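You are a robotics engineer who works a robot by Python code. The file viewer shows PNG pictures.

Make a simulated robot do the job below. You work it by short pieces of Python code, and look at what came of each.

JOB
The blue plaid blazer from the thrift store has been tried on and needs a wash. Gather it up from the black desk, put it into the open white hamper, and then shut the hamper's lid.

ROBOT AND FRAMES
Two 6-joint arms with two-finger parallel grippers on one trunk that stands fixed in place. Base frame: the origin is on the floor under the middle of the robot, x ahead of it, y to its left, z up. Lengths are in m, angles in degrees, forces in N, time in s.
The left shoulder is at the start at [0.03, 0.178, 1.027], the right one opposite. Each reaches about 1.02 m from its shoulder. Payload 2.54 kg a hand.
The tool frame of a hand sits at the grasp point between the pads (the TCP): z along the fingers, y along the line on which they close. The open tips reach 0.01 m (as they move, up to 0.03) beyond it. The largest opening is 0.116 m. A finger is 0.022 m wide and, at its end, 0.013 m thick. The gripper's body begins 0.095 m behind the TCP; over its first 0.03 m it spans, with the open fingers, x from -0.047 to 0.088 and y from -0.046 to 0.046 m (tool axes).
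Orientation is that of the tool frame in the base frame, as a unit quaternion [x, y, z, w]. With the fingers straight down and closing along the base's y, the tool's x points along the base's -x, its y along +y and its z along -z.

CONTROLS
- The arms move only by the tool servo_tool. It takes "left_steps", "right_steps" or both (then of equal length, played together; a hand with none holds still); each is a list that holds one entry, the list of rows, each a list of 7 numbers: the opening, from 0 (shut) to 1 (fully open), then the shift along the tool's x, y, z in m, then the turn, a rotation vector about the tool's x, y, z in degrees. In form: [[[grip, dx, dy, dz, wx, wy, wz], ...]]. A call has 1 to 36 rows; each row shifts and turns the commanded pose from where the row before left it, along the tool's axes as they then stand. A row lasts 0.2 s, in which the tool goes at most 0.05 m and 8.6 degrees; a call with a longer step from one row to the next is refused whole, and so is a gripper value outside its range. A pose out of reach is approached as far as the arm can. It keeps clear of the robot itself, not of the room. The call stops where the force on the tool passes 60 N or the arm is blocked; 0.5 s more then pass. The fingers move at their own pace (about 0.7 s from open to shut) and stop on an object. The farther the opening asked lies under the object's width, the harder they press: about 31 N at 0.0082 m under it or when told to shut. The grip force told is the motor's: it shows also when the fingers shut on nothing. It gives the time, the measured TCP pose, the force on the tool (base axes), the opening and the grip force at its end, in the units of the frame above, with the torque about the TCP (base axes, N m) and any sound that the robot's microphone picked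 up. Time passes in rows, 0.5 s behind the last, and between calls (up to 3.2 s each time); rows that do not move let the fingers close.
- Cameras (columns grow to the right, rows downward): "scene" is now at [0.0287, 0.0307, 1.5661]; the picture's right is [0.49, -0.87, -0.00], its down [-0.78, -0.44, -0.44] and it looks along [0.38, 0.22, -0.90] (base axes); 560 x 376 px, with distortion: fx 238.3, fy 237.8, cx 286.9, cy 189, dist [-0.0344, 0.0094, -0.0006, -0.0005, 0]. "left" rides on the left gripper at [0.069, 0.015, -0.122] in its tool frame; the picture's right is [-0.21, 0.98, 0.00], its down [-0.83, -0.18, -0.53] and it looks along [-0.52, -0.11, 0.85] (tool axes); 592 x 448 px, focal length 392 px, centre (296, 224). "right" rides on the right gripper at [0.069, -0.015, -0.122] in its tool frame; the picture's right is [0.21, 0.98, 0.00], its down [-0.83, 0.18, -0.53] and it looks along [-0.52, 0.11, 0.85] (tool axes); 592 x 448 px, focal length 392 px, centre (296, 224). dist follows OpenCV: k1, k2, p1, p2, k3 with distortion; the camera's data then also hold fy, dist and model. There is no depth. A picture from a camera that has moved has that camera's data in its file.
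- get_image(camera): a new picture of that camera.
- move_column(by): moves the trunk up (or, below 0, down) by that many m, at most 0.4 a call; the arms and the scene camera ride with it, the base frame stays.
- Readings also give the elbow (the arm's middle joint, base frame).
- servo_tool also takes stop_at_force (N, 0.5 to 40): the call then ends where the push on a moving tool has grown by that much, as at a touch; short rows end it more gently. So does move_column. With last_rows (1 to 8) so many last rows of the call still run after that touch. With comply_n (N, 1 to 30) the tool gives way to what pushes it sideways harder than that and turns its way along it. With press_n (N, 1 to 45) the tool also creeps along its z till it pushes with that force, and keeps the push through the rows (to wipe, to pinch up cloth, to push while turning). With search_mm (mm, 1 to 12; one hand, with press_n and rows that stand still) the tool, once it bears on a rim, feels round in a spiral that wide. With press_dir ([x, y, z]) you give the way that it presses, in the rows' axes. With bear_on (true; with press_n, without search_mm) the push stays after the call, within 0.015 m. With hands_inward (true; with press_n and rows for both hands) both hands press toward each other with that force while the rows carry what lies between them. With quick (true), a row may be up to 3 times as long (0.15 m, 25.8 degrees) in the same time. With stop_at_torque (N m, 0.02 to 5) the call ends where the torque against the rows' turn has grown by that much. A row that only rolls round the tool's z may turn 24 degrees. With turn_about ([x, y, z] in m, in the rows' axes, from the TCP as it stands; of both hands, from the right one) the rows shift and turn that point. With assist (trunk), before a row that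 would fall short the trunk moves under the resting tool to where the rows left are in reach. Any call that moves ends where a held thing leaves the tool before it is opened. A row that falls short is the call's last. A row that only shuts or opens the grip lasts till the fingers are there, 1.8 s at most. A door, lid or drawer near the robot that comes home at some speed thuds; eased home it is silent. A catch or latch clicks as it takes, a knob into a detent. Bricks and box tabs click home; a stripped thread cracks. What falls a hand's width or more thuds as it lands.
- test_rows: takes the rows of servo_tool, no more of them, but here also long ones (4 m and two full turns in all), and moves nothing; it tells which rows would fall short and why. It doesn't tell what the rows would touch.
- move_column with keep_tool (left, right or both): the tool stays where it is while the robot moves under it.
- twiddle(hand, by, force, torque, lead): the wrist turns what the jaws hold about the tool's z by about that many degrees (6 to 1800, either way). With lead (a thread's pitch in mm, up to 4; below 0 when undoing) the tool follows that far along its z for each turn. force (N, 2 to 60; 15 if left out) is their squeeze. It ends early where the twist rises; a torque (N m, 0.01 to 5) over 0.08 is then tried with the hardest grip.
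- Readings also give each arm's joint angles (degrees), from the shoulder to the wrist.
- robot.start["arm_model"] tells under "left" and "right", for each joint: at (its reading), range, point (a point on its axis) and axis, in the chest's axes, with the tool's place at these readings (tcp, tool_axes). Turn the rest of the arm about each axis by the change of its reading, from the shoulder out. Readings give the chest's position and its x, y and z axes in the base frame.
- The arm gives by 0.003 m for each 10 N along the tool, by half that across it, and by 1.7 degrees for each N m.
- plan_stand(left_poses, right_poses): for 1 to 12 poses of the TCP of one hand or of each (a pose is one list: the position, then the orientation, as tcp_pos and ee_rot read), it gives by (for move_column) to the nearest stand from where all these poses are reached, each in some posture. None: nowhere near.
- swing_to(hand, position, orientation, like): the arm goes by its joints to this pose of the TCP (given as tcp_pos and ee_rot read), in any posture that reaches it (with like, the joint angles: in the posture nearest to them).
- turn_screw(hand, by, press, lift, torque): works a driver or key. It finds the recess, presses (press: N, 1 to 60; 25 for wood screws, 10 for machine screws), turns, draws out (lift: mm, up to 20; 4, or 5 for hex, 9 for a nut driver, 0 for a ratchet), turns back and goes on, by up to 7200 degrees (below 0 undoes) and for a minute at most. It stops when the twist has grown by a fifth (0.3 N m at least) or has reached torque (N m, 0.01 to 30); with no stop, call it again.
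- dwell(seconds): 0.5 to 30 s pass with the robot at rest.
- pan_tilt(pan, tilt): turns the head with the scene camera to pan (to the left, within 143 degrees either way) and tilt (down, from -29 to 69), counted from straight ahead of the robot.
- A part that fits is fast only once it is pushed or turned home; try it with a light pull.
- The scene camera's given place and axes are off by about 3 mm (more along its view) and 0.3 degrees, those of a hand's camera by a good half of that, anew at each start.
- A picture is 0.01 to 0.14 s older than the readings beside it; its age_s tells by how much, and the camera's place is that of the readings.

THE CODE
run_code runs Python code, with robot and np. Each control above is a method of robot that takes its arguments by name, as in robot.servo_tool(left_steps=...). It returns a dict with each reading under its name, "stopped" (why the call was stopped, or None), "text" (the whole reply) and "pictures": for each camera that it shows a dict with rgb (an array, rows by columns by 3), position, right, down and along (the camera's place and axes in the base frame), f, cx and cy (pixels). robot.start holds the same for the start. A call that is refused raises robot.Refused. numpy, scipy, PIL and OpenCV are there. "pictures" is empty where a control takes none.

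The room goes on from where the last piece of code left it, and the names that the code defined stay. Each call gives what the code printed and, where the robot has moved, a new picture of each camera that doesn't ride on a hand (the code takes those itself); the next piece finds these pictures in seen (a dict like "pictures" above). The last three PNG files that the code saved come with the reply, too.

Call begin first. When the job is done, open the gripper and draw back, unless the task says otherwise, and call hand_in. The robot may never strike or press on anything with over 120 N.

Request:
begin()

```text
The code runs in /workdir/runs/start0.
time: 0.0
left_tcp_pos: [0.4954, 0.2385, 1.0505]
left_ee_rot: [0.0, 1.0, 0.0, -0.001]
left_force: [0.8, 0.6, -0.2]
left_wrist_torque: [0.02, 0.02, 0.0]
left_width: 0.116
left_grasp_force: 0.1
left_joint angles: [7.5, 8.1, 0.0, 104.1, 0.0, 89.9, -7.5]
left_elbow: [0.0793, 0.1844, 1.3773]
right_tcp_pos: [0.5738, -0.1973, 1.0399]
right_ee_rot: [0.0, 1.0, 0.0, -0.002]
right_force: [-0.2, 0.3, -0.2]
right_wrist_torque: [-0.04, -0.02, 0.01]
right_width: 0.1158
right_grasp_force: 0.0
right_joint angles: [2.0, 20.3, 0.0, 102.7, 0.0, 89.9, -2.0]
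right_elbow: [0.1525, -0.181, 1.3581]
trunk travel left (down, up): [-0.075, 0.465]
chest position: [0.0031, 0.0005, 1.0261]
chest axes: [[1.0, 0.0, -0.0027], [0.0, 1.0, -0.0001], [0.0027, 0.0001, 1.0]]
head pan, tilt: [29.3, 63.7]
at 0 s; pictures: scene
```

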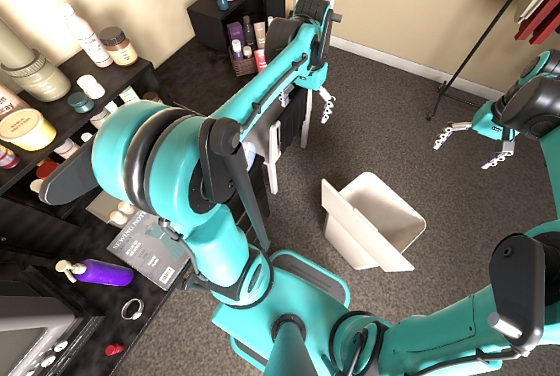

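```python
from PIL import Image
import cv2, json
print(robot.start.keys())
print(robot.start['arm_model'])
def save(p,name,scale=2):
    im=Image.fromarray(p['rgb']); im=im.resize((im.width*scale,im.height*scale),Image.LANCZOS); im.save(name)
for c in ['scene','left','right']:
    r=robot.get_image(camera=c)
    p=r['pictures'][c]
    print({k:v for k,v in p.items() if k!='rgb'})
    save(p,c+'.png')
```

```text
dict_keys(['stopped', 'text', 'time', 'left_tcp_pos', 'left_ee_rot', 'left_force', 'left_wrist_torque', 'left_width', 'left_grasp_force', 'left_joint angles', 'left_elbow', 'right_tcp_pos', 'right_ee_rot', 'right_force', 'right_wrist_torque', 'right_width', 'right_grasp_force', 'right_joint angles', 'right_elbow', 'trunk travel left (down, up)', 'chest position', 'chest axes', 'head pan, tilt', 'pictures', 'arm_model'])
{'left': {'at': [7.45, 8.09, 0.0, 104.08, 0.01, 89.9, -7.46], 'range': [[-129.0, 129.0], [-52.0, 84.0], [0.0, 0.0], [28.0, 167.0], [-164.0, 164.0], [-115.0, 115.0], [-172.0, 172.0]], 'point': [[0.0277, 0.178, -0.1623], [0.0272, 0.178, 0.0014], [0.0417, 0.1799, 0.1065], [0.0756, 0.1844, 0.3516], [0.3898, 0.2255, 0.2731], [0.4889, 0.2385, 0.2733], [0.4892, 0.2385, 0.2083]], 'axis': [[-0.0027, -0.0001, 1.0], [0.0, 0.0, 0.0], [0.0, 0.0, 0.0], [0.0, 0.0, 0.0], [-0.9916, -0.1297, -0.0027], [-0.1297, 0.9916, -0.0004], [-0.0045, -0.0002, 1.0]], 'slides': [False, False, False, False, False, False, False], 'tcp': [0.49, 0.2385, 0.0283], 'tool_axes': [[-1.0, 0.0001, -0.0045], [0.0001, 1.0, 0.0002], [0.0045, 0.0002, -1.0]]}, 'right': {'at': [2.02, 20.3, 0.0, 102.68, 0.0, 89.9, -2.02], 'range': [[-129.0, 129.0], [-52.0, 84.0], [0.0, 0.0], [28.0, 167.0], [-164.0, 164.0], [-115.0, 115.0], [-172.0, 172.0]], 'point': [[0.0277, -0.1782, -0.1624], [0.0272, -0.1783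, 0.0014], [0.0637, -0.1796, 0.101], [0.1489, -0.1826, 0.3333], [0.4674, -0.1938, 0.2626], [0.5673, -0.1974, 0.2628], [0.5676, -0.1973, 0.1978]], 'axis': [[0.0027, 0.0001, -1.0], [0.0, 0.0, 0.0], [0.0, 0.0, 0.0], [0.0, 0.0, 0.0], [0.9994, -0.0352, 0.0027], [0.0352, 0.9994, 0.0002], [0.0045, 0.0001, -1.0]], 'slides': [False, False, False, False, False, False, False], 'tcp': [0.5684, -0.1973, 0.0179], 'tool_axes': [[-1.0, 0.0, -0.0045], [0.0, 1.0, 0.0001], [0.0045, 0.0001, -1.0]]}}
{'position': array([0.0287, 0.0307, 1.5661]), 'right': array([ 0.4896, -0.872 , -0.0012]), 'down': array([-0.7826, -0.4388, -0.4417]), 'along': array([ 0.3846,  0.2172, -0.8972]), 'f': 238.3, 'cx': 286.9, 'cy': 189.0, 'fy': 237.8, 'dist': array([-0.0344,  0.0094, -0.0006, -0.0005,  0.    ]), 'model': 'radial', 'age_s': 0.047}
{'position': array([0.4265, 0.2544, 1.1733]), 'right': array([0.2147, 0.9767, 0.001 ]), 'down': array([ 0.8256, -0.182 ,  0.5342]), 'along': array([ 0.5219, -0.1138, -0.8454]), 'f': 392.4, 'cx': 296.0, 'cy': 224.0, 'age_s': 0.019}
{'position': array([ 0.5053, -0.2112,  1.16  ]), 'right': array([-2.145e-01,  9.767e-01, -2.000e-04]), 'down': array([0.827 , 0.1818, 0.5319]), 'along': array([ 0.5196,  0.1139, -0.8469]), 'f': 392.4, 'cx': 296.0, 'cy': 224.0, 'age_s': 0.025}
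at 0 s; pictures: scene.png, left.png, right.png
```

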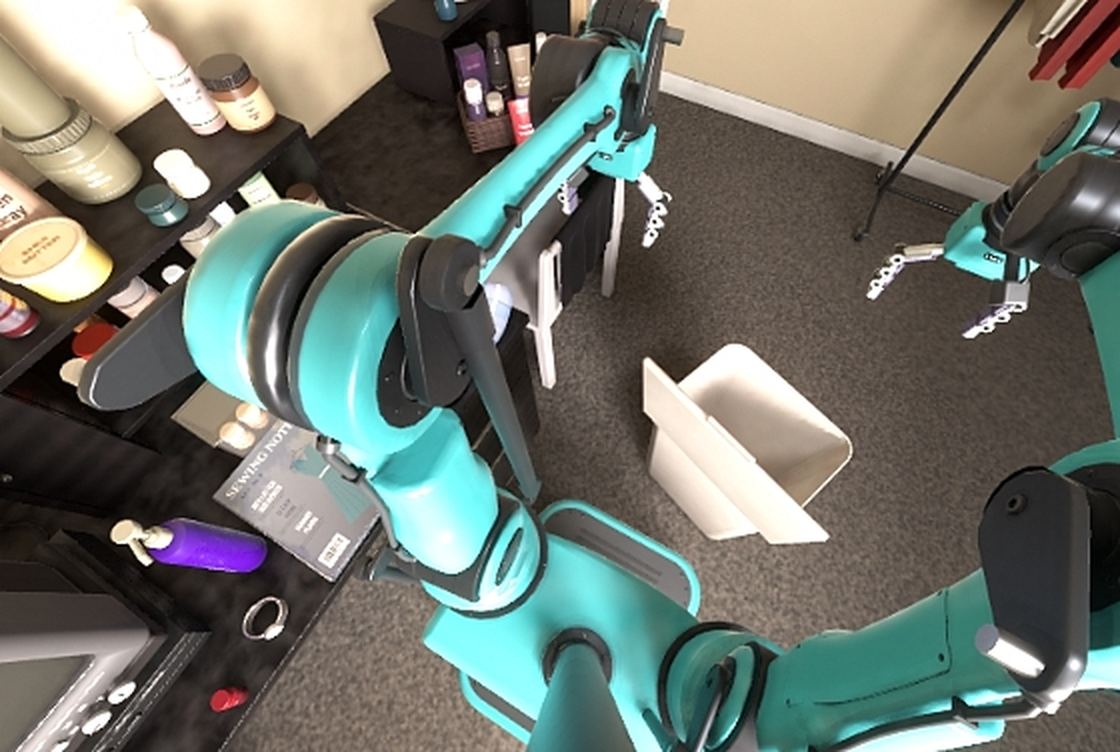

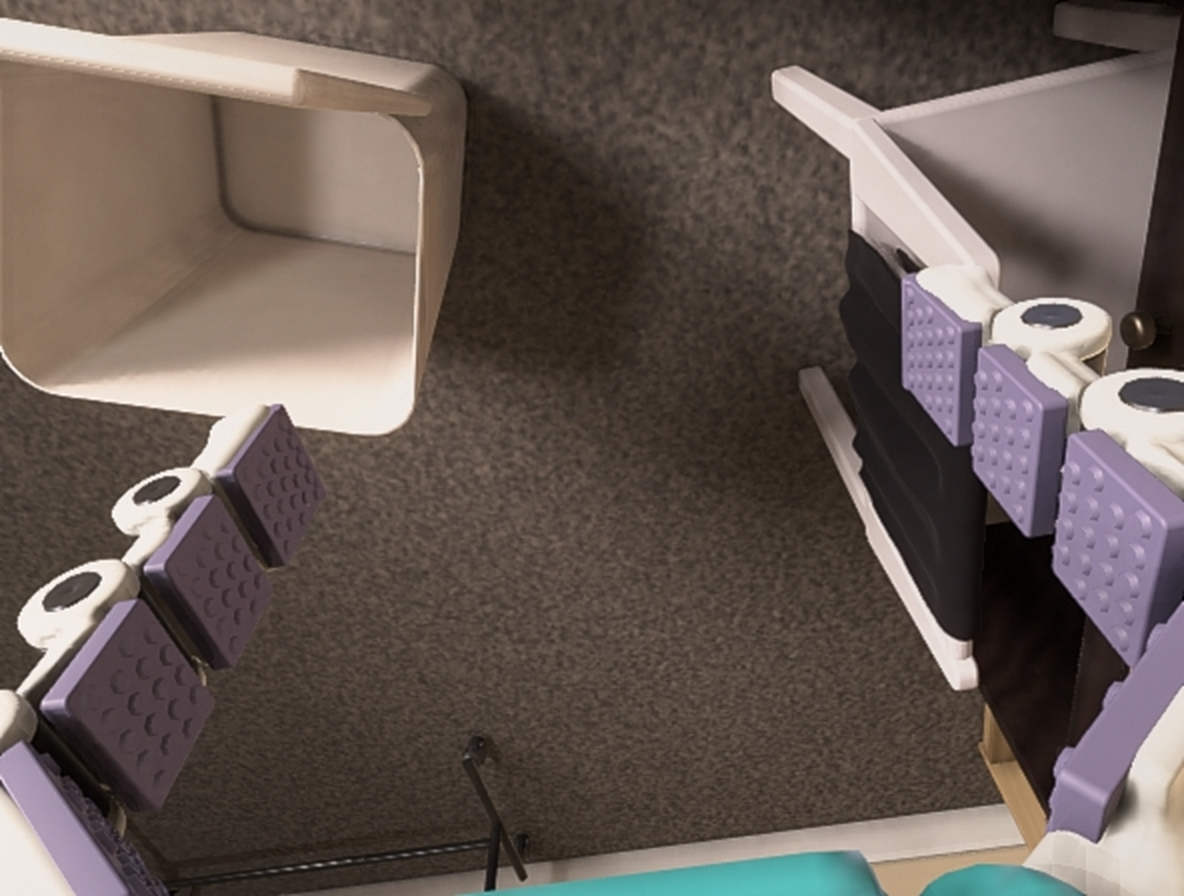

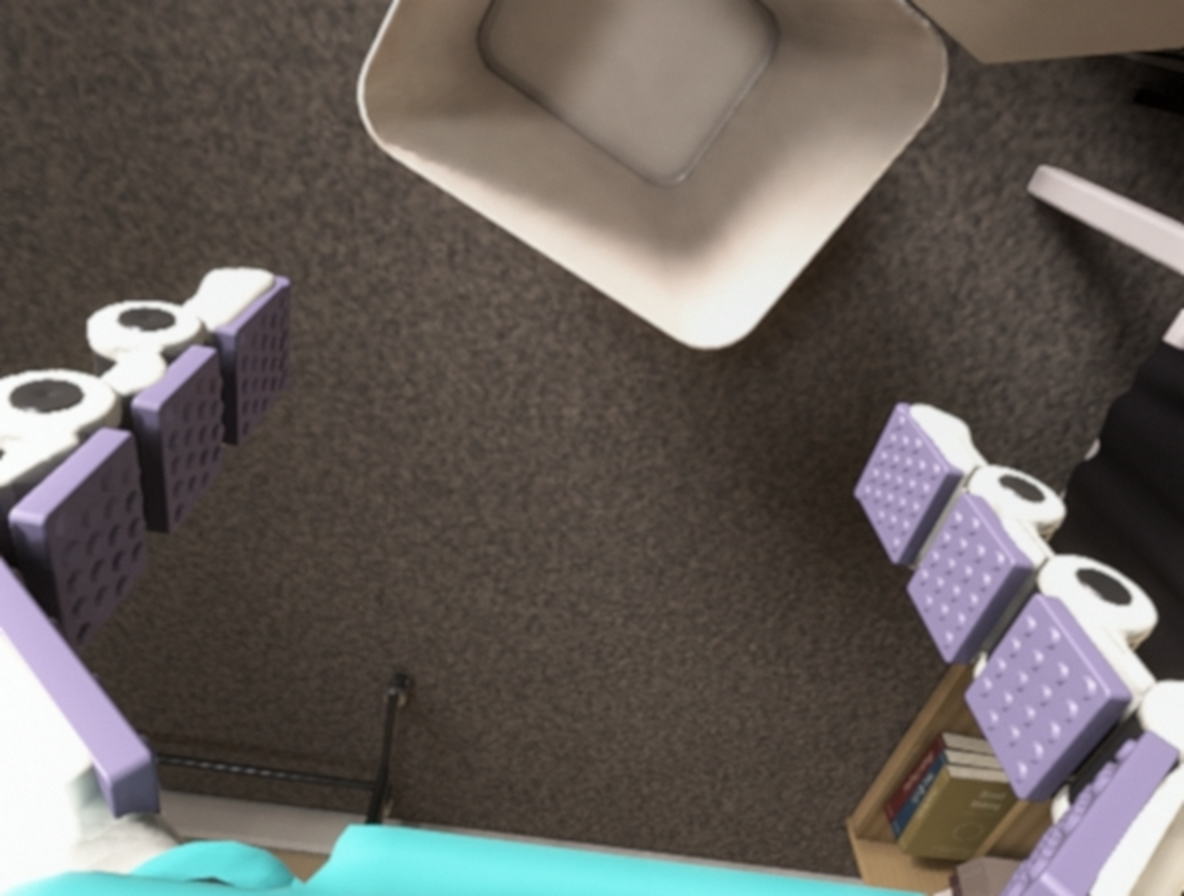

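```python
from scipy.spatial.transform import Rotation as R
S={'last':robot.start}
def upd(r):
    S['last']=r; return r
def pose(h):
    r=S['last']; return np.array(r[h+'_tcp_pos']), R.from_quat(r[h+'_ee_rot'])
def brief(r):
    for k in ['stopped','time']+[h+'_'+x for h in ['left','right'] for x in ['tcp_pos','ee_rot','force','wrist_torque','width','grasp_force','joint angles','elbow']]+['chest position','head pan, tilt','trunk travel left (down, up)']:
        if k in r: print(k,':',r[k])
    for k in r:
        if 'sound' in k.lower(): print(k,r[k])
def ray(p,u,v):
    if 'dist' in p and p.get('dist') is not None:
        K=np.array([[p['f'],0,p['cx']],[0,p.get('fy',p['f']),p['cy']],[0,0,1]])
        x,y=cv2.undistortPoints(np.array([[[u,v]]],float),K,np.array(p['dist']))[0,0]
    else:
        x=(u-p['cx'])/p['f']; y=(v-p['cy'])/p['f']
    d=p['along']+x*p['right']+y*p['down']
    return np.array(p['position']), d/np.linalg.norm(d)
def onz(p,u,v,z):
    o,d=ray(p,u,v); return o+d*(z-o[2])/d[2]
def tri(*obs):
    A=np.zeros((3,3));b=np.zeros(3);rs=[]
    for p,u,v in obs:
        o,d=ray(p,u,v);M=np.eye(3)-np.outer(d,d);A+=M;b+=M@o;rs.append((o,M))
    X=np.linalg.solve(A,b)
    return X,[float(np.linalg.norm(M@(X-o))) for o,M in rs]
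def proj(p,X):
    X=np.atleast_2d(X)-p['position']
    c=np.stack([X@p['right'],X@p['down'],X@p['along']],1)
    if 'dist' in p and p.get('dist') is not None:
        K=np.array([[p['f'],0,p['cx']],[0,p.get('fy',p['f']),p['cy']],[0,0,1]])
        return cv2.projectPoints(c,np.zeros(3),np.zeros(3),K,np.array(p['dist']))[0][:,0]
    return np.stack([p['cx']+p['f']*c[:,0]/c[:,2],p['cy']+p['f']*c[:,1]/c[:,2]],1)
def shot(c,name=None,scale=2):
    r=robot.get_image(camera=c); p=r['pictures'][c]
    if 'left_tcp_pos' in r: upd(r)
    save(p,name or c+'.png',scale); return p
def rows_to(p0,R0,p1,R1,grip,step=0.04,ang=7.0,n=None):
    p0=np.array(p0,float);p1=np.array(p1,float)
    rv=(R0.inv()*R1).as_rotvec()
    if n is None:
        n=int(max(1,np.ceil(np.linalg.norm(p1-p0)/step),np.ceil(np.degrees(np.linalg.norm(rv))/ang)))
    rows=[];Rc=R0;dr=R.from_rotvec(rv/n)
    for i in range(n):
        d=Rc.inv().apply((p1-p0)/n)
        rows.append([float(grip)]+[float(x) for x in d]+[float(x) for x in np.degrees(rv/n)])
        Rc=Rc*dr
    return rows
def path(h,wps,grip,**kw):
    p,Rr=pose(h);rows=[]
    for q,Rq in wps:
        if Rq is None: Rq=Rr
        if q is None: q=p
        rows+=rows_to(p,Rr,q,Rq,grip,**kw);p=np.array(q,float);Rr=Rq
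    return rows
def go(h,wps,grip,step=0.04,ang=7.0,**kw):
    rows=path(h,wps,grip,step=step,ang=ang)
    r=None
    for i in range(0,len(rows),36):
        r=upd(robot.servo_tool(**{h+'_steps':[rows[i:i+36]]},**kw))
        if r['stopped']: break
    return r
def test(h,wps,grip=1.0):
    rows=path(h,wps,grip,step=0.1,ang=20)
    return robot.test_rows(**{h+'_steps':[rows]})['text']
def down(yaw=0):
    return R.from_euler('z',yaw,degrees=True)*R.from_quat([0,1,0,0])
P0={c:robot.get_image(camera=c)['pictures'][c] for c in ['scene','left','right']}
print(test('left',[([0.50,0.05,1.12],down(0))]))
```

```text
every row is in reach
at 0 s; pictures: scene
```

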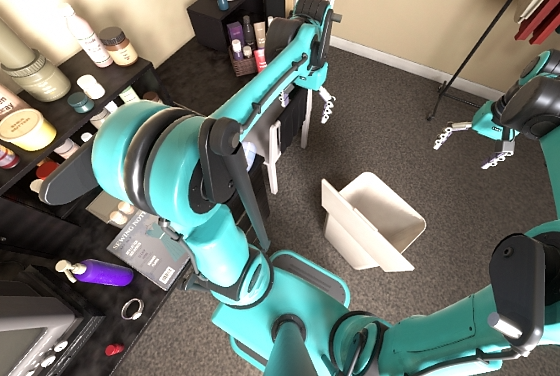

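```python
r=go('left',[([0.56,0.03,1.08],down(0))],1.0)
brief(r)
P1={c:shot(c) for c in ['scene','left']}
```

```text
stopped : None
time : 2.6
left_tcp_pos : [0.5597, 0.031, 1.0807]
left_ee_rot : [0.0, 1.0, 0.0, -0.001]
left_force : [-0.2, 0.1, -0.4]
left_wrist_torque : [0.01, 0.01, -0.02]
left_width : 0.116
left_grasp_force : 0.1
left_joint angles : [-15.7, 20.1, 0.0, 95.4, 0.0, 89.9, 15.7]
left_elbow : [0.1479, 0.1444, 1.3578]
right_tcp_pos : [0.5736, -0.1978, 1.0396]
right_ee_rot : [0.0, 1.0, 0.0, -0.002]
right_force : [0.5, -0.2, 0.1]
right_wrist_torque : [0.0, 0.0, 0.01]
right_width : 0.1158
right_grasp_force : 0.1
right_joint angles : [2.0, 20.3, 0.0, 102.7, 0.0, 89.9, -2.0]
right_elbow : [0.1536, -0.1831, 1.3577]
chest position : [0.0034, -0.0, 1.0261]
head pan, tilt : [29.3, 63.7]
trunk travel left (down, up) : [-0.075, 0.465]
at 3 s; pictures: scene, scene.png, left.png
```

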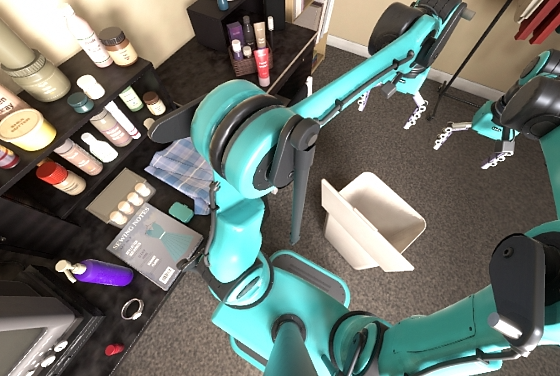

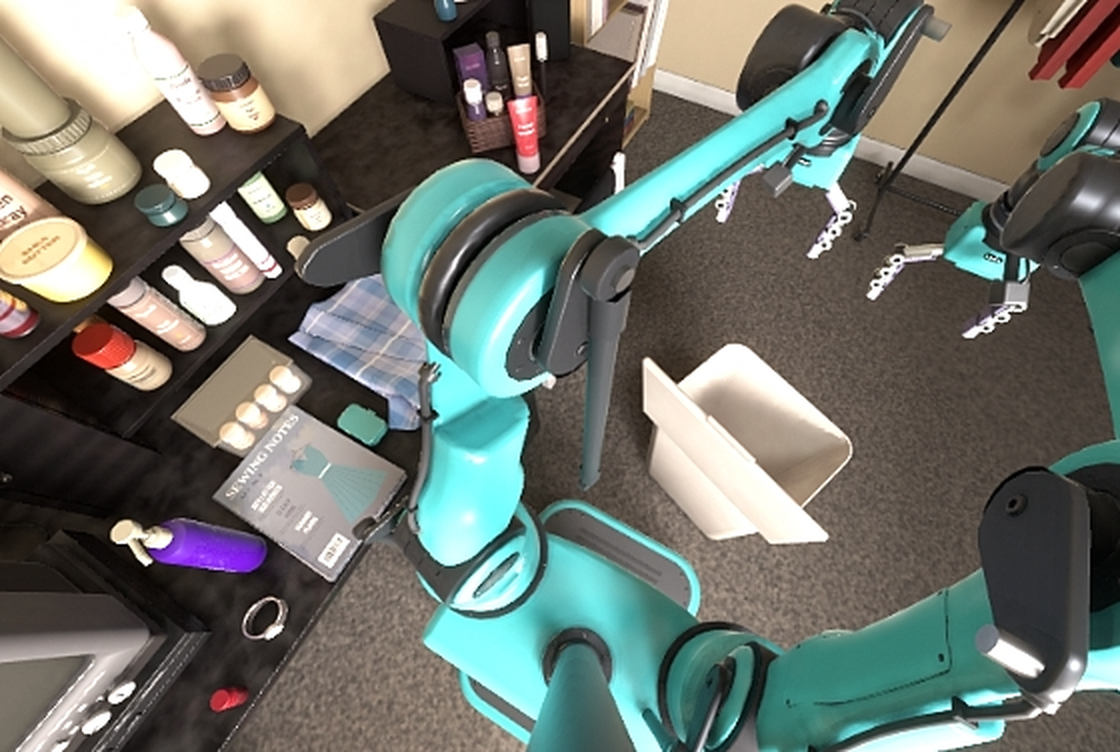

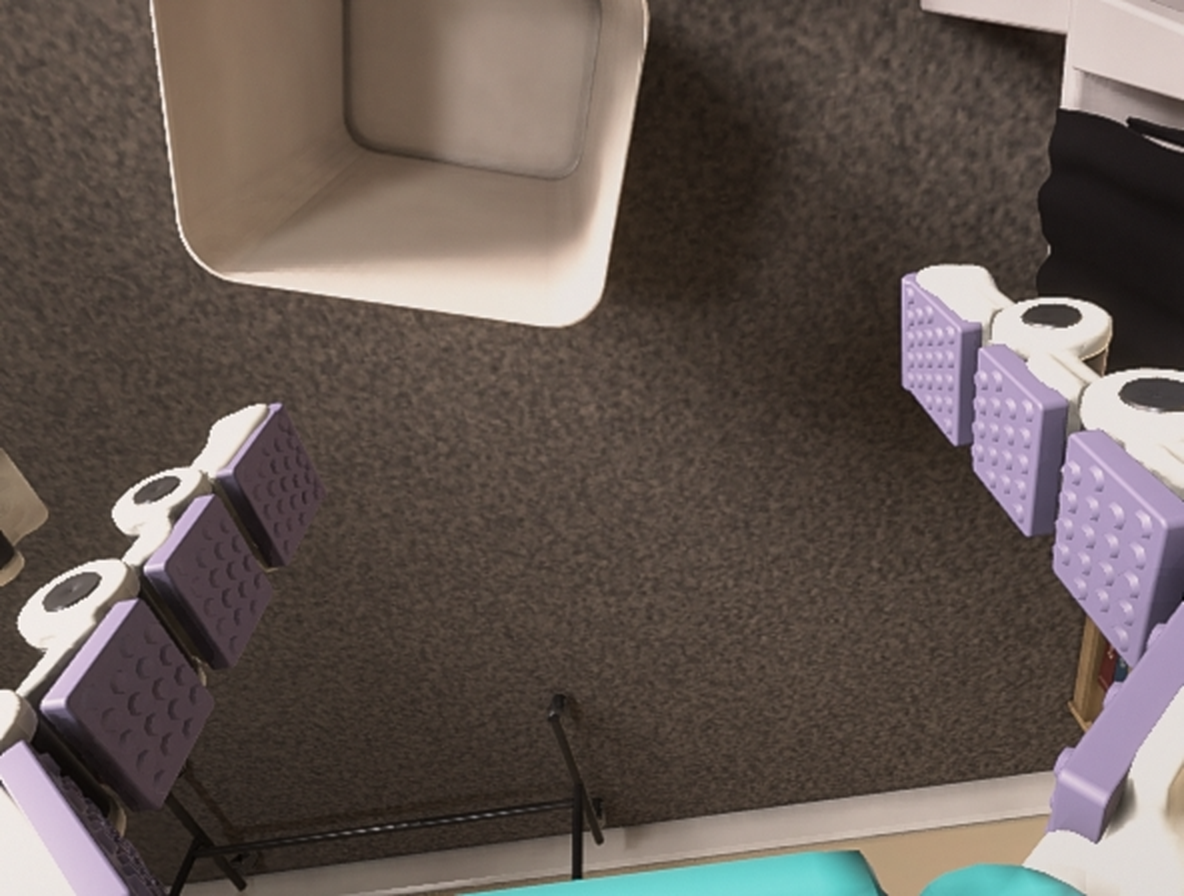

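```python
s=P1['scene']
for n,(u,v) in dict(bl_corner=(290,340),bl2=(352,280),bl3=(392,430),teal=(362,425),deskedge1=(240,750),deskedge2=(335,590),deskedge3=(630,65),redtube=(528,170),shelfbase=(130,445),shelfbase2=(355,225)).items():
    print(n,onz(s,u/2,v/2,0.75).round(3))
for z in [1.0,1.1,1.2]:
    print(z,onz(s,303/2,125/2,z).round(3),onz(s,0/2,385/2,z).round(3))
# hamper corners
print(tri((P0['left'],395/2,432/2),(P1['left'],580/2,322/2),(P0['right'],715/2,348/2)))
print(tri((P0['left'],15/2,372/2),(P1['left'],198/2,264/2),(P0['right'],365/2,120/2)))
print('lid corner',tri((P0['left'],298/2,72/2),(s,644/2,358/2)))
print('chair top',tri((P0['left'],965/2,685/2),(s,620/2,155/2)))
```

```text
bl_corner [0.174 0.767 0.75 ]
bl2 [0.351 0.757 0.75 ]
bl3 [0.125 0.465 0.75 ]
teal [0.105 0.519 0.75 ]
deskedge1 [-0.361  0.351  0.75 ]
deskedge2 [-0.133  0.374  0.75 ]
deskedge3 [1.335 0.579 0.75 ]
redtube [0.82  0.604 0.75 ]
shelfbase [-0.137  0.868  0.75 ]
shelfbase2 [0.475 0.858 0.75 ]
1.0 [0.481 0.855 1.   ] [-0.118  0.84   1.   ]
1.1 [0.401 0.709 1.1  ] [-0.092  0.697  1.1  ]
1.2 [0.321 0.563 1.2  ] [-0.066  0.554  1.2  ]
(array([ 0.7869091 , -0.03083995,  0.4851302 ]), [0.0018445104028246152, 0.001120957053506927, 0.0008343329550794744])
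(array([ 0.6483593 , -0.36491959,  0.49055491]), [0.005654133753420366, 0.0009916591321867997, 0.004670440490233092])
lid corner (array([0.44387163, 0.12411596, 0.8159903 ]), [0.0037243571876060576, 0.0037243571876060754])
chair top (array([1.09152597, 0.47952873, 0.65296204]), [0.00026304792382166275, 0.0002630479238215698])
at 3 s; pictures: none, as the robot has not moved
```

```python
w=[([0.50,0.25,1.15],down(40)),([0.36,0.44,1.15],down(95))]
print(test('left',w))
r=go('left',w,1.0)
brief(r)
P2={c:shot(c) for c in ['scene','left']}
```

```text
every row is in reach
stopped : None
time : 6.6
left_tcp_pos : [0.3597, 0.4411, 1.1494]
left_ee_rot : [0.738, -0.675, 0.001, -0.001]
left_force : [0.9, -0.1, 0.0]
left_wrist_torque : [0.0, -0.02, 0.0]
left_width : 0.116
left_grasp_force : 0.1
left_joint angles : [38.8, -1.3, 0.0, 87.2, 0.2, 89.8, 56.3]
left_elbow : [0.0236, 0.1745, 1.3817]
right_tcp_pos : [0.5737, -0.1968, 1.0398]
right_ee_rot : [0.0, 1.0, 0.0, -0.002]
right_force : [0.1, -0.4, 0.3]
right_wrist_torque : [-0.03, 0.03, 0.02]
right_width : 0.1158
right_grasp_force : 0.0
right_joint angles : [2.0, 20.4, 0.0, 102.7, 0.0, 90.0, -2.0]
right_elbow : [0.1525, -0.1845, 1.3578]
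chest position : [0.0027, 0.0009, 1.0261]
head pan, tilt : [29.3, 63.7]
trunk travel left (down, up) : [-0.075, 0.465]
at 7 s; pictures: scene, scene.png, left.png
```

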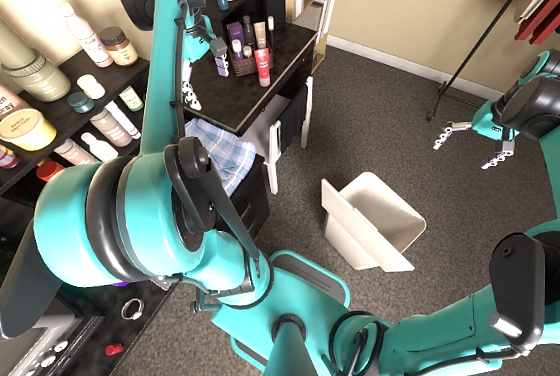

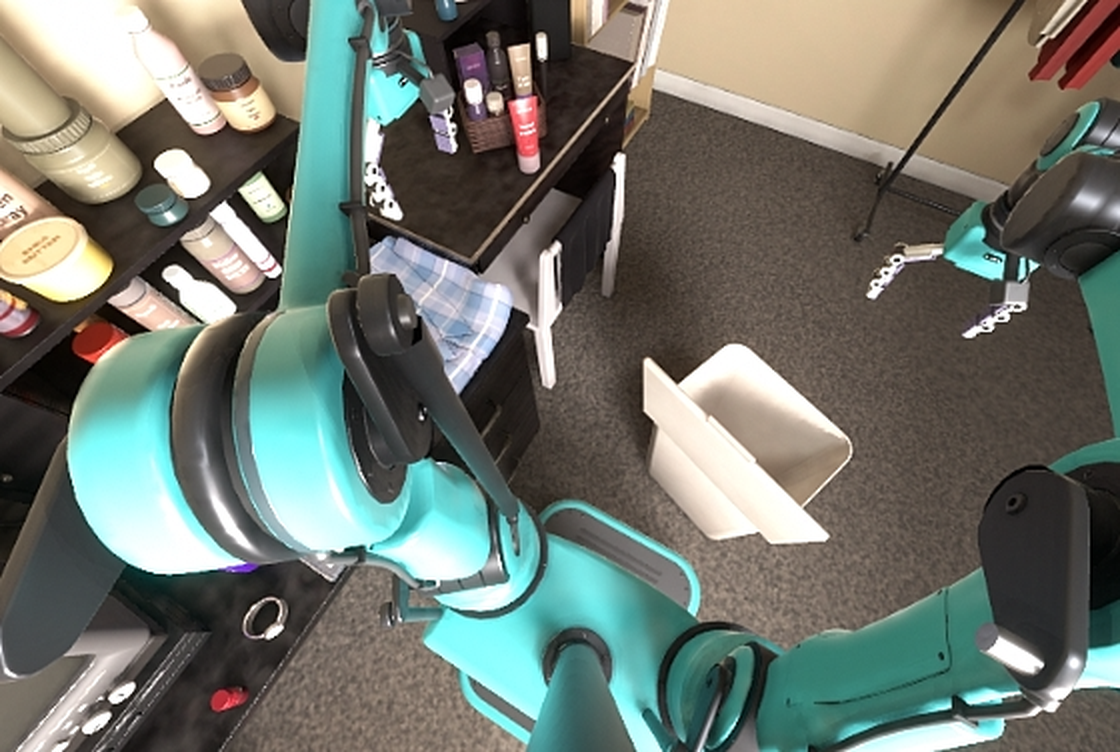

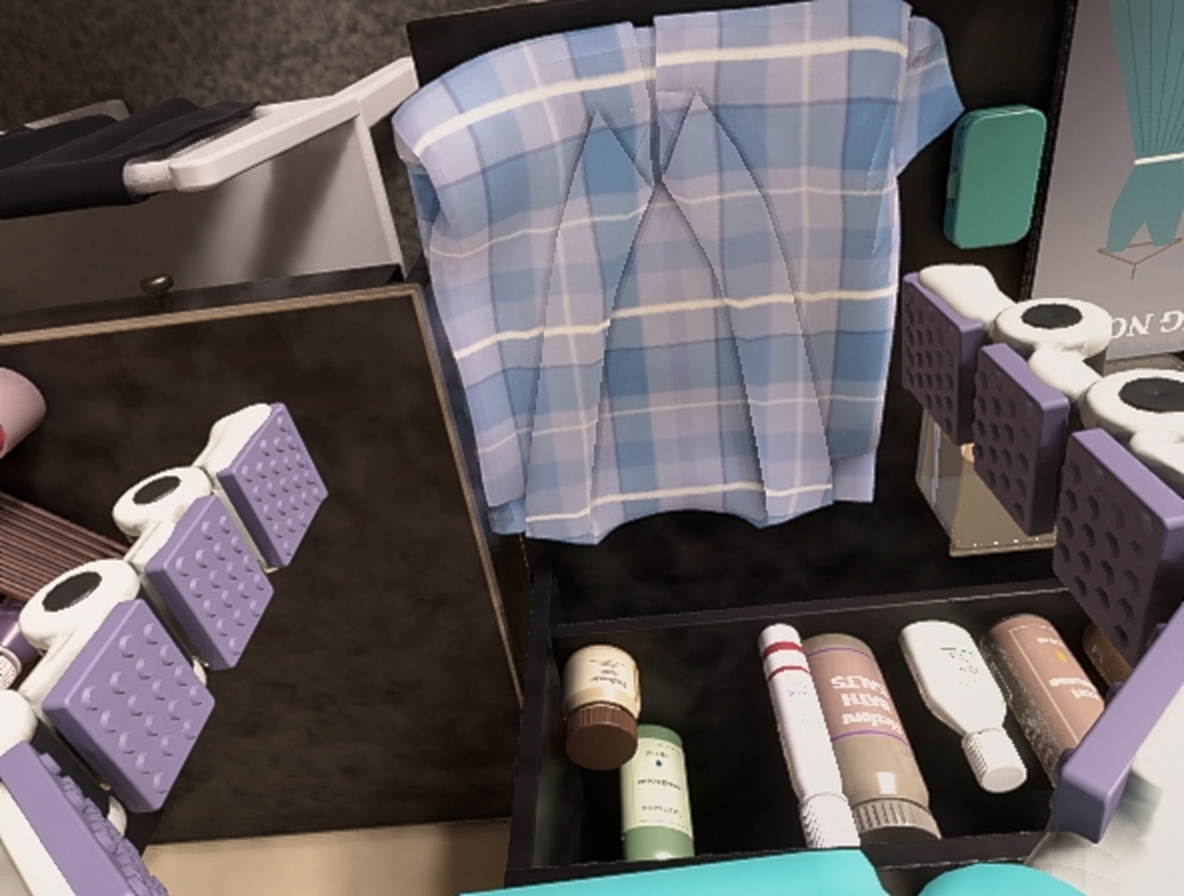

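```python
w=[([0.24,0.46,1.12],down(95))]
print(test('left',w))
r=go('left',w,1.0)
brief(r)
P3={c:shot(c) for c in ['left']}
```

```text
every row is in reach
stopped : None
time : 8.2
left_tcp_pos : [0.241, 0.459, 1.1191]
left_ee_rot : [0.738, -0.675, 0.001, -0.001]
left_force : [0.1, 0.3, 0.0]
left_wrist_torque : [-0.02, 0.0, -0.02]
left_width : 0.116
left_grasp_force : 0.1
left_joint angles : [53.7, -12.8, 0.0, 90.9, 0.3, 89.8, 41.4]
left_elbow : [-0.0162, 0.117, 1.3721]
right_tcp_pos : [0.5738, -0.1968, 1.0397]
right_ee_rot : [0.0, 1.0, 0.0, -0.002]
right_force : [-0.6, 0.5, 0.5]
right_wrist_torque : [0.04, -0.01, 0.0]
right_width : 0.1158
right_grasp_force : 0.0
right_joint angles : [2.0, 20.5, 0.0, 102.7, 0.0, 90.0, -2.0]
right_elbow : [0.1537, -0.1805, 1.3568]
chest position : [0.0024, 0.0, 1.0257]
head pan, tilt : [29.3, 63.7]
trunk travel left (down, up) : [-0.075, 0.465]
at 8 s; pictures: scene, left.png
```

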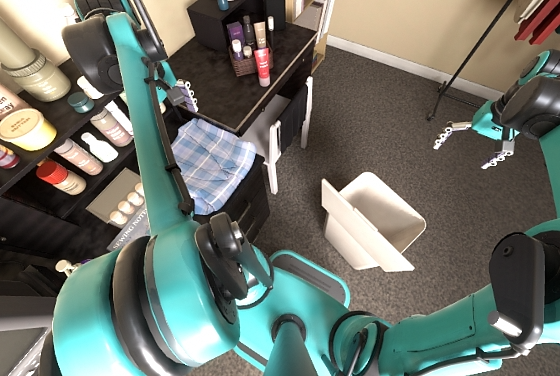

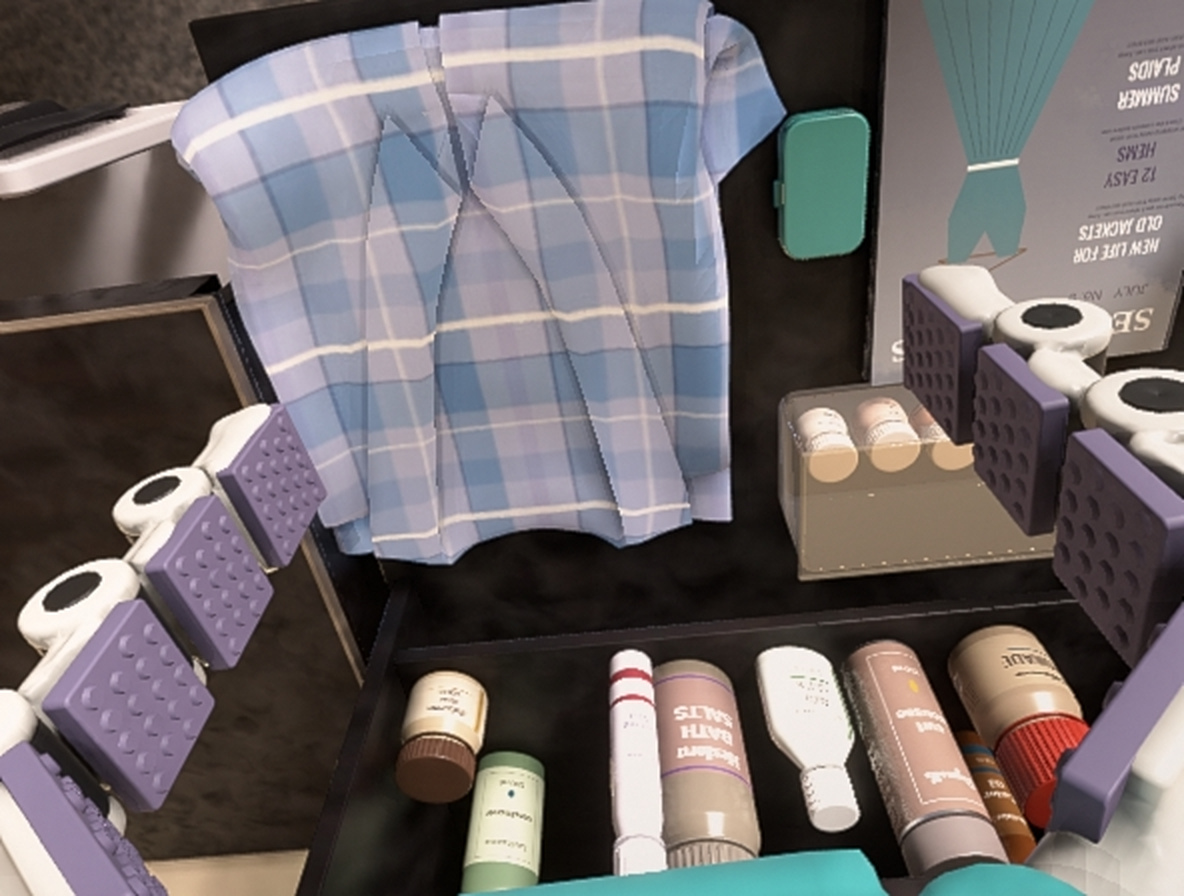

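```python
a,b=P2['left'],P3['left']
pts=dict(lapelL=((598,108),(388,114)),lapelR=((699,90),(492,94)),cross=((659,185),(467,193)),deskcorner=((408,22),(190,21)),
 stripe=((609,322),(436,332)),stripeR=((724,300),(554,314)),collarL=((597,543),(452,563)),collarR=((765,527),(622,548)),shoulderR=((873,501),(731,520)),shL=((490,506),(325,526)),
 sleeve=((964,111),(787,117)),hem1=((655,16),(440,15)),hem2=((632,22),(417,21)),vanitycorner=((419,285),(214,294)),left=((393,120),(172,135)),tin=((1000,247),(828,258)),clearbox=((950,556),(800,579)),
 jar=((600,745),(437,775)),tubebase=((780,625),(630,651)),shelfcorner=((553,627),(394,654)),chair=((180,180),(5,180)))
for n,(x,y) in pts.items():
    X,e=tri((a,x[0]/2,x[1]/2),(b,y[0]/2,y[1]/2));print(n,X.round(3),np.round(e,4))
sc=seen['scene']
Image.fromarray(sc['rgb'][90:240,130:330]).resize((1200,900),Image.LANCZOS).save('crop.png')
```

```text
lapelL [0.358 0.448 0.766] [0.0008 0.0008]
lapelR [0.298 0.446 0.765] [0.0006 0.0006]
cross [0.325 0.5   0.755] [0.0004 0.0004]
deskcorner [0.467 0.39  0.734] [0.0002 0.0002]
stripe [0.368 0.593 0.746] [0.0007 0.0007]
stripeR [0.286 0.588 0.746] [0.001 0.001]
collarL [0.401 0.791 0.75 ] [0.0007 0.0007]
collarR [0.261 0.785 0.759] [0.001 0.001]
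shoulderR [0.174 0.77  0.757] [0.0004 0.0004]
shL [0.476 0.718 0.783] [0.0005 0.0005]
sleeve [0.127 0.485 0.731] [0.001 0.001]
hem1 [0.32  0.405 0.755] [0.0003 0.0003]
hem2 [0.333 0.406 0.754] [0.0002 0.0002]
vanitycorner [0.484 0.533 0.791] [0.0008 0.0008]
left [0.479 0.44  0.776] [0.003 0.003]
tin [0.109 0.564 0.769] [0.0004 0.0004]
clearbox [0.134 0.783 0.815] [0.0004 0.0004]
jar [0.41  0.876 0.886] [0.0003 0.0003]
tubebase [0.262 0.831 0.824] [0.0009 0.0009]
shelfcorner [0.439 0.811 0.825] [0.0014 0.0014]
chair [0.692 0.476 0.638] [0.0018 0.0018]
at 8 s; pictures: crop.png
```

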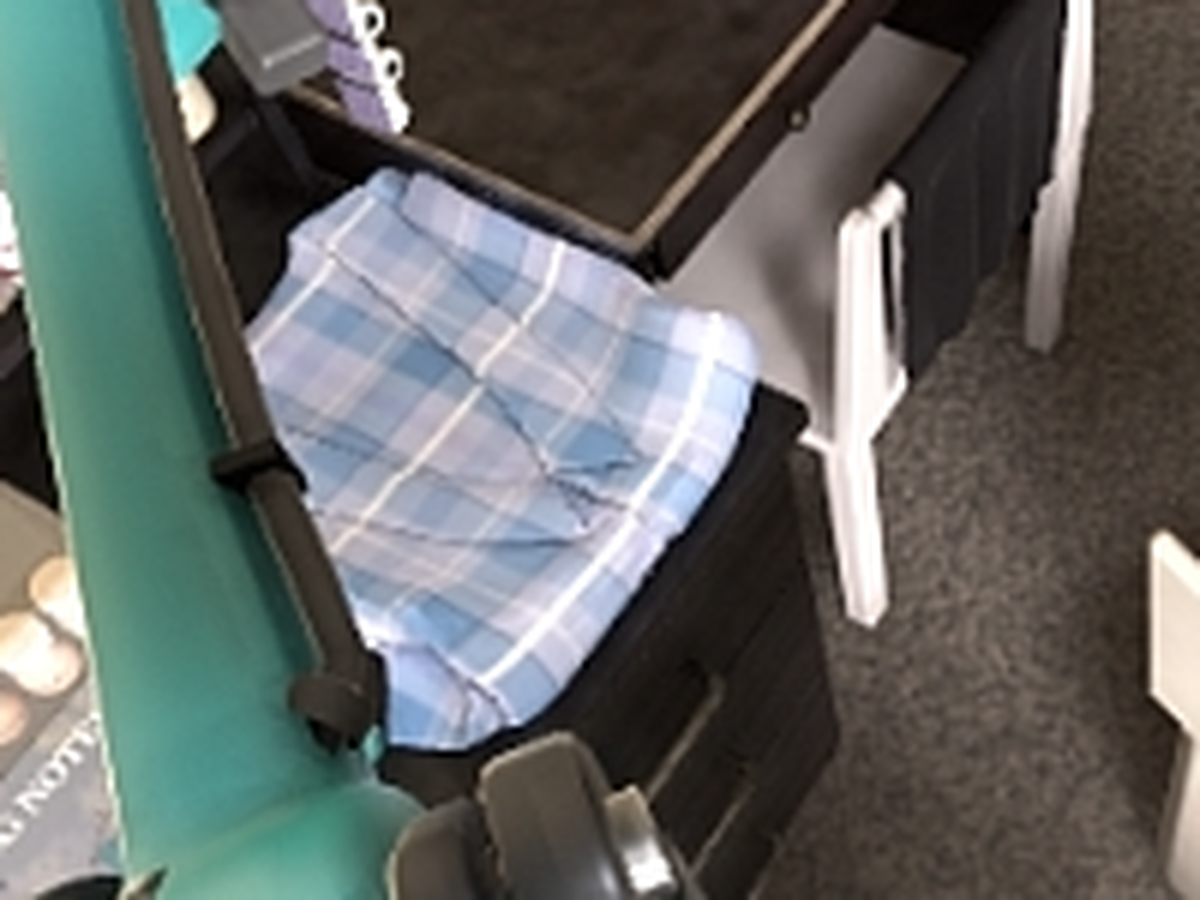

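```python
r=upd(robot.pan_tilt(pan=-15,tilt=60))
P4={'scene':shot('scene','s1.png')}
r=upd(robot.pan_tilt(pan=-70,tilt=45))
P5={'scene':shot('scene','s2.png')}
r=upd(robot.pan_tilt(pan=15,tilt=55))
```

```text
at 13 s; pictures: scene, s1.png, s2.png
```

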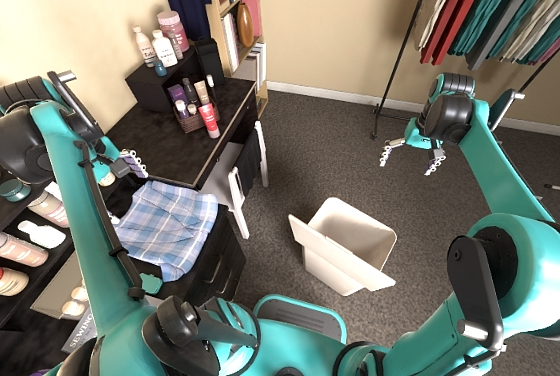

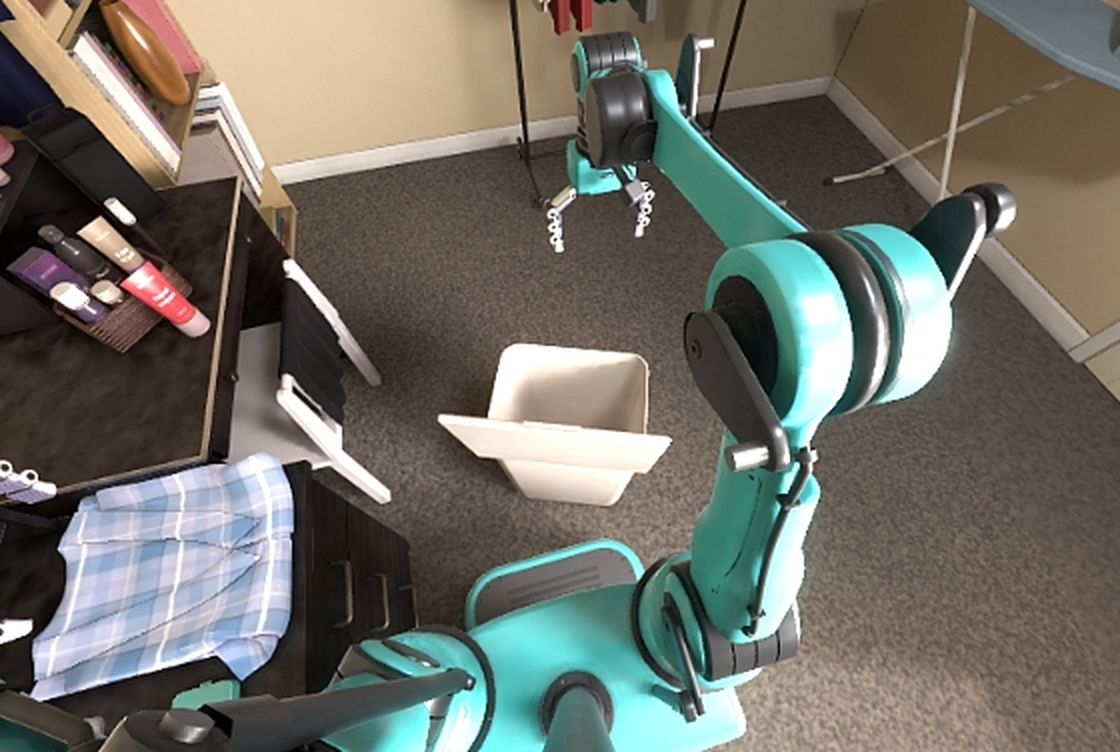

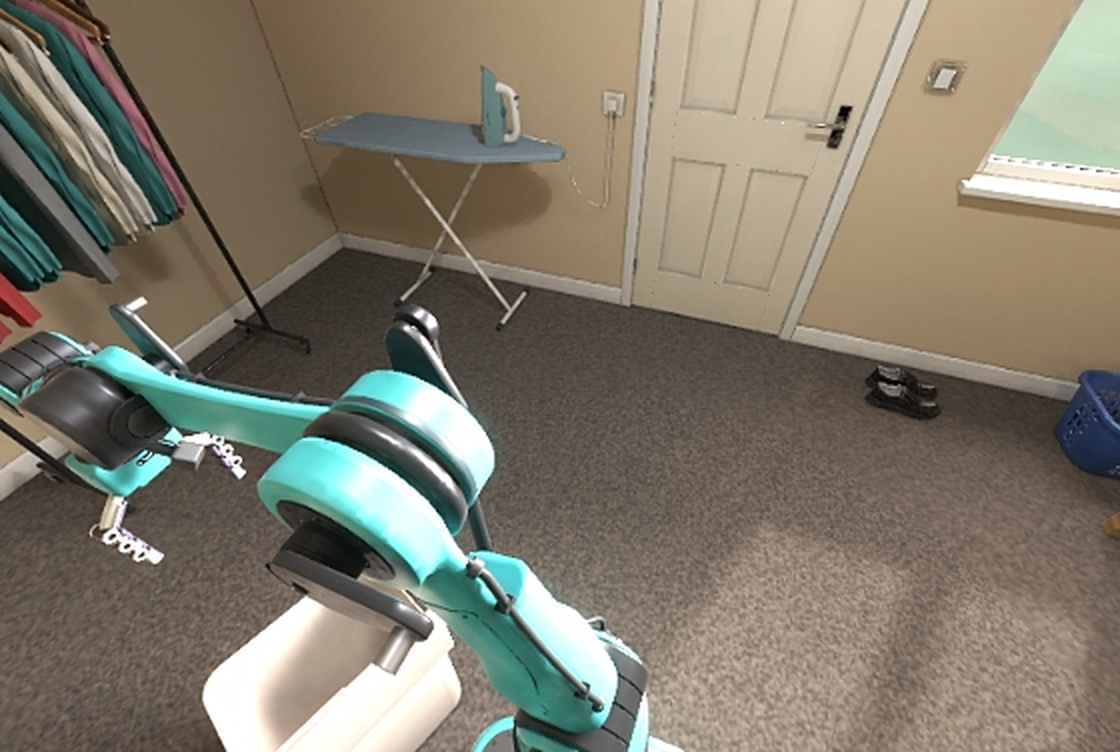

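```python
w=[([0.42,-0.52,1.04],down(60))]
print(test('right',w))
r=go('right',w,1.0)
brief(r)
P6={c:shot(c) for c in ['right']}
```

```text
every row is in reach
stopped : None
time : 15.8
left_tcp_pos : [0.2397, 0.4573, 1.1191]
left_ee_rot : [0.738, -0.675, 0.001, -0.001]
left_force : [-0.6, 0.3, 0.1]
left_wrist_torque : [-0.02, 0.0, 0.01]
left_width : 0.116
left_grasp_force : 0.1
left_joint angles : [53.5, -12.8, 0.0, 90.9, 0.2, 89.9, 41.6]
left_elbow : [-0.0133, 0.1141, 1.3682]
right_tcp_pos : [0.4211, -0.5212, 1.0394]
right_ee_rot : [-0.5, 0.866, 0.002, 0.002]
right_force : [-0.5, -0.4, -0.2]
right_wrist_torque : [-0.01, -0.03, -0.03]
right_width : 0.1158
right_grasp_force : 0.0
right_joint angles : [41.5, 16.7, 0.0, 104.0, 0.3, 90.0, -101.6]
right_elbow : [0.1054, -0.2451, 1.3674]
chest position : [0.0016, -0.0004, 1.0265]
head pan, tilt : [15.0, 55.0]
trunk travel left (down, up) : [-0.075, 0.465]
at 16 s; pictures: scene, right.png
```

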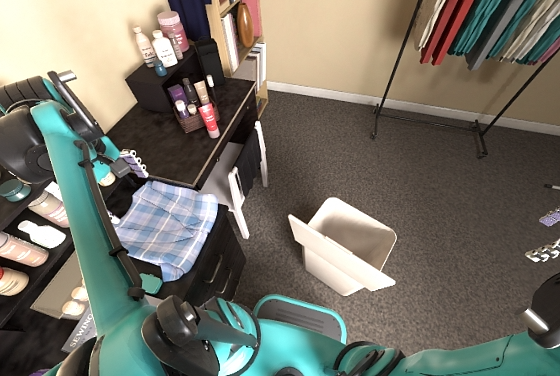

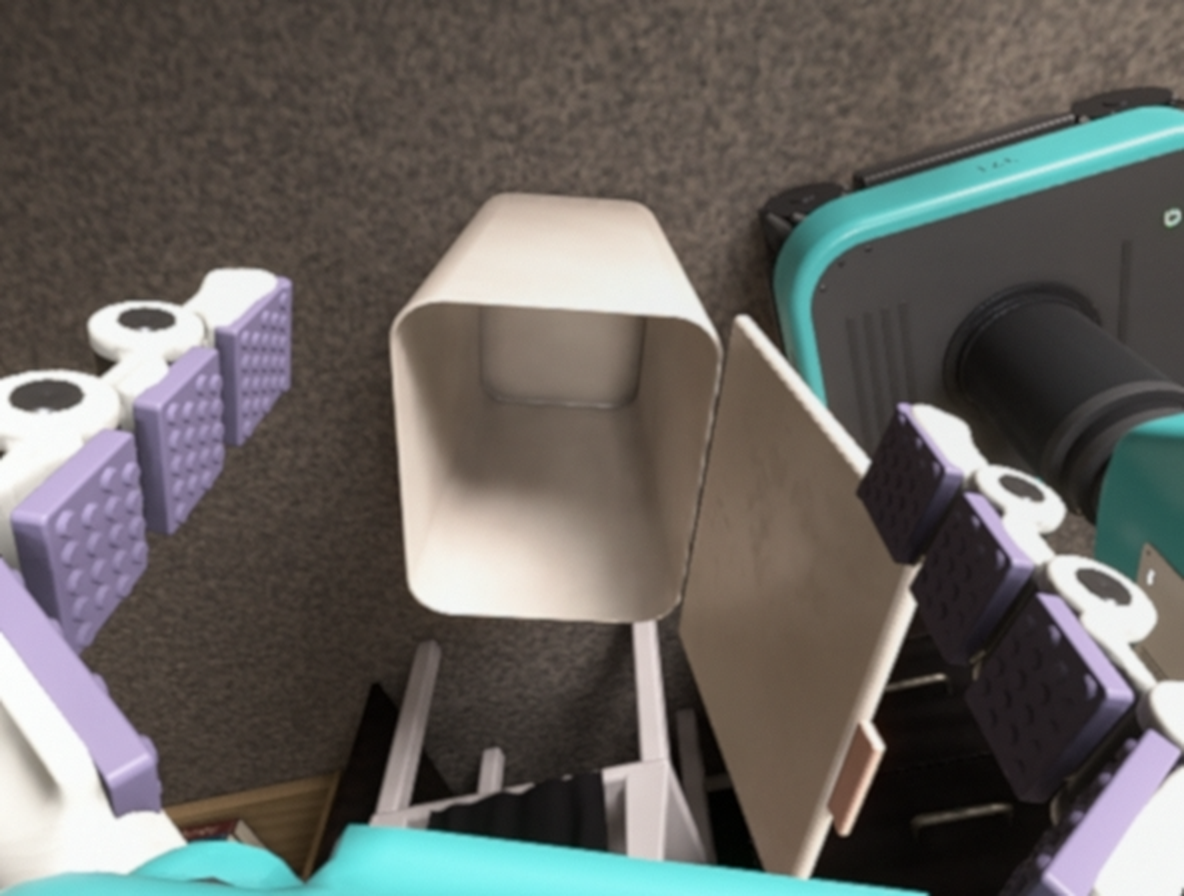

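```python
c=P6['right'];s=P4['scene']
for n,(u,v) in dict(a=(392,330),b=(425,302),c=(690,320),d=(720,355),e=(682,598),f=(650,621),g=(440,612),h=(408,580),lid0=(740,317),lid1=(682,630)).items():
    print(n,onz(c,u/2,v/2,0.487).round(3))
print('lid0',tri((c,742/2,316/2),(s,646/2,473/2)))
print('tab0',tri((c,870/2,722/2),(s,583/2,427/2)))
print('tab1',tri((c,842/2,835/2),(s,523/2,423/2)))
for n,(u,v) in dict(l=(439,415),r=(671,437)).items():
    for z in [0.76,0.78,0.8]: print(n,onz(s,u/2,v/2,z).round(3))
print(tri((P0['left'],298/2,72/2),(s,440/2,416/2)),tri((P0['left'],298/2,105/2),(s,442/2,414/2)))
print(tri((P0['left'],298/2,72/2),(P0['scene'],644/2,358/2),(s,440/2,416/2)))
Image.fromarray(s['rgb'][160:270,200:350]).resize((1200,880),Image.LANCZOS).save('crop.png')
```

```text
a [ 0.665 -0.358  0.487]
b [ 0.624 -0.374  0.487]
c [ 0.399 -0.284  0.487]
d [ 0.38  -0.241  0.487]
e [0.49  0.05  0.487]
f [0.535 0.075 0.487]
g [ 0.766 -0.014  0.487]
h [ 0.781 -0.071  0.487]
lid0 [ 0.354 -0.273  0.487]
lid1 [0.502 0.1   0.487]
lid0 (array([ 0.34925636, -0.27561403,  0.48763312]), [0.0033139857611151472, 0.0033139857611150757])
tab0 (array([ 0.35469584, -0.12009951,  0.82150203]), [0.002018686449725789, 0.002018686449725651])
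tab1 (array([ 0.38706116, -0.0212331 ,  0.83397532]), [0.002048634340079913, 0.0020486343400800008])
l [0.477 0.127 0.76 ]
l [0.466 0.124 0.78 ]
l [0.455 0.12  0.8  ]
r [ 0.322 -0.279  0.76 ]
r [ 0.315 -0.272  0.78 ]
r [ 0.308 -0.266  0.8  ]
(array([0.44509472, 0.12031187, 0.80669764]), [0.004629313682248996, 0.004629313682249192]) (array([0.45506717, 0.11523926, 0.79969143]), [0.0008742521859169568, 0.0008742521859170113])
(array([0.4455093 , 0.12137423, 0.81144752]), [0.005475778158163652, 0.003434880132679884, 0.004816406991852121])
at 16 s; pictures: crop.png
```

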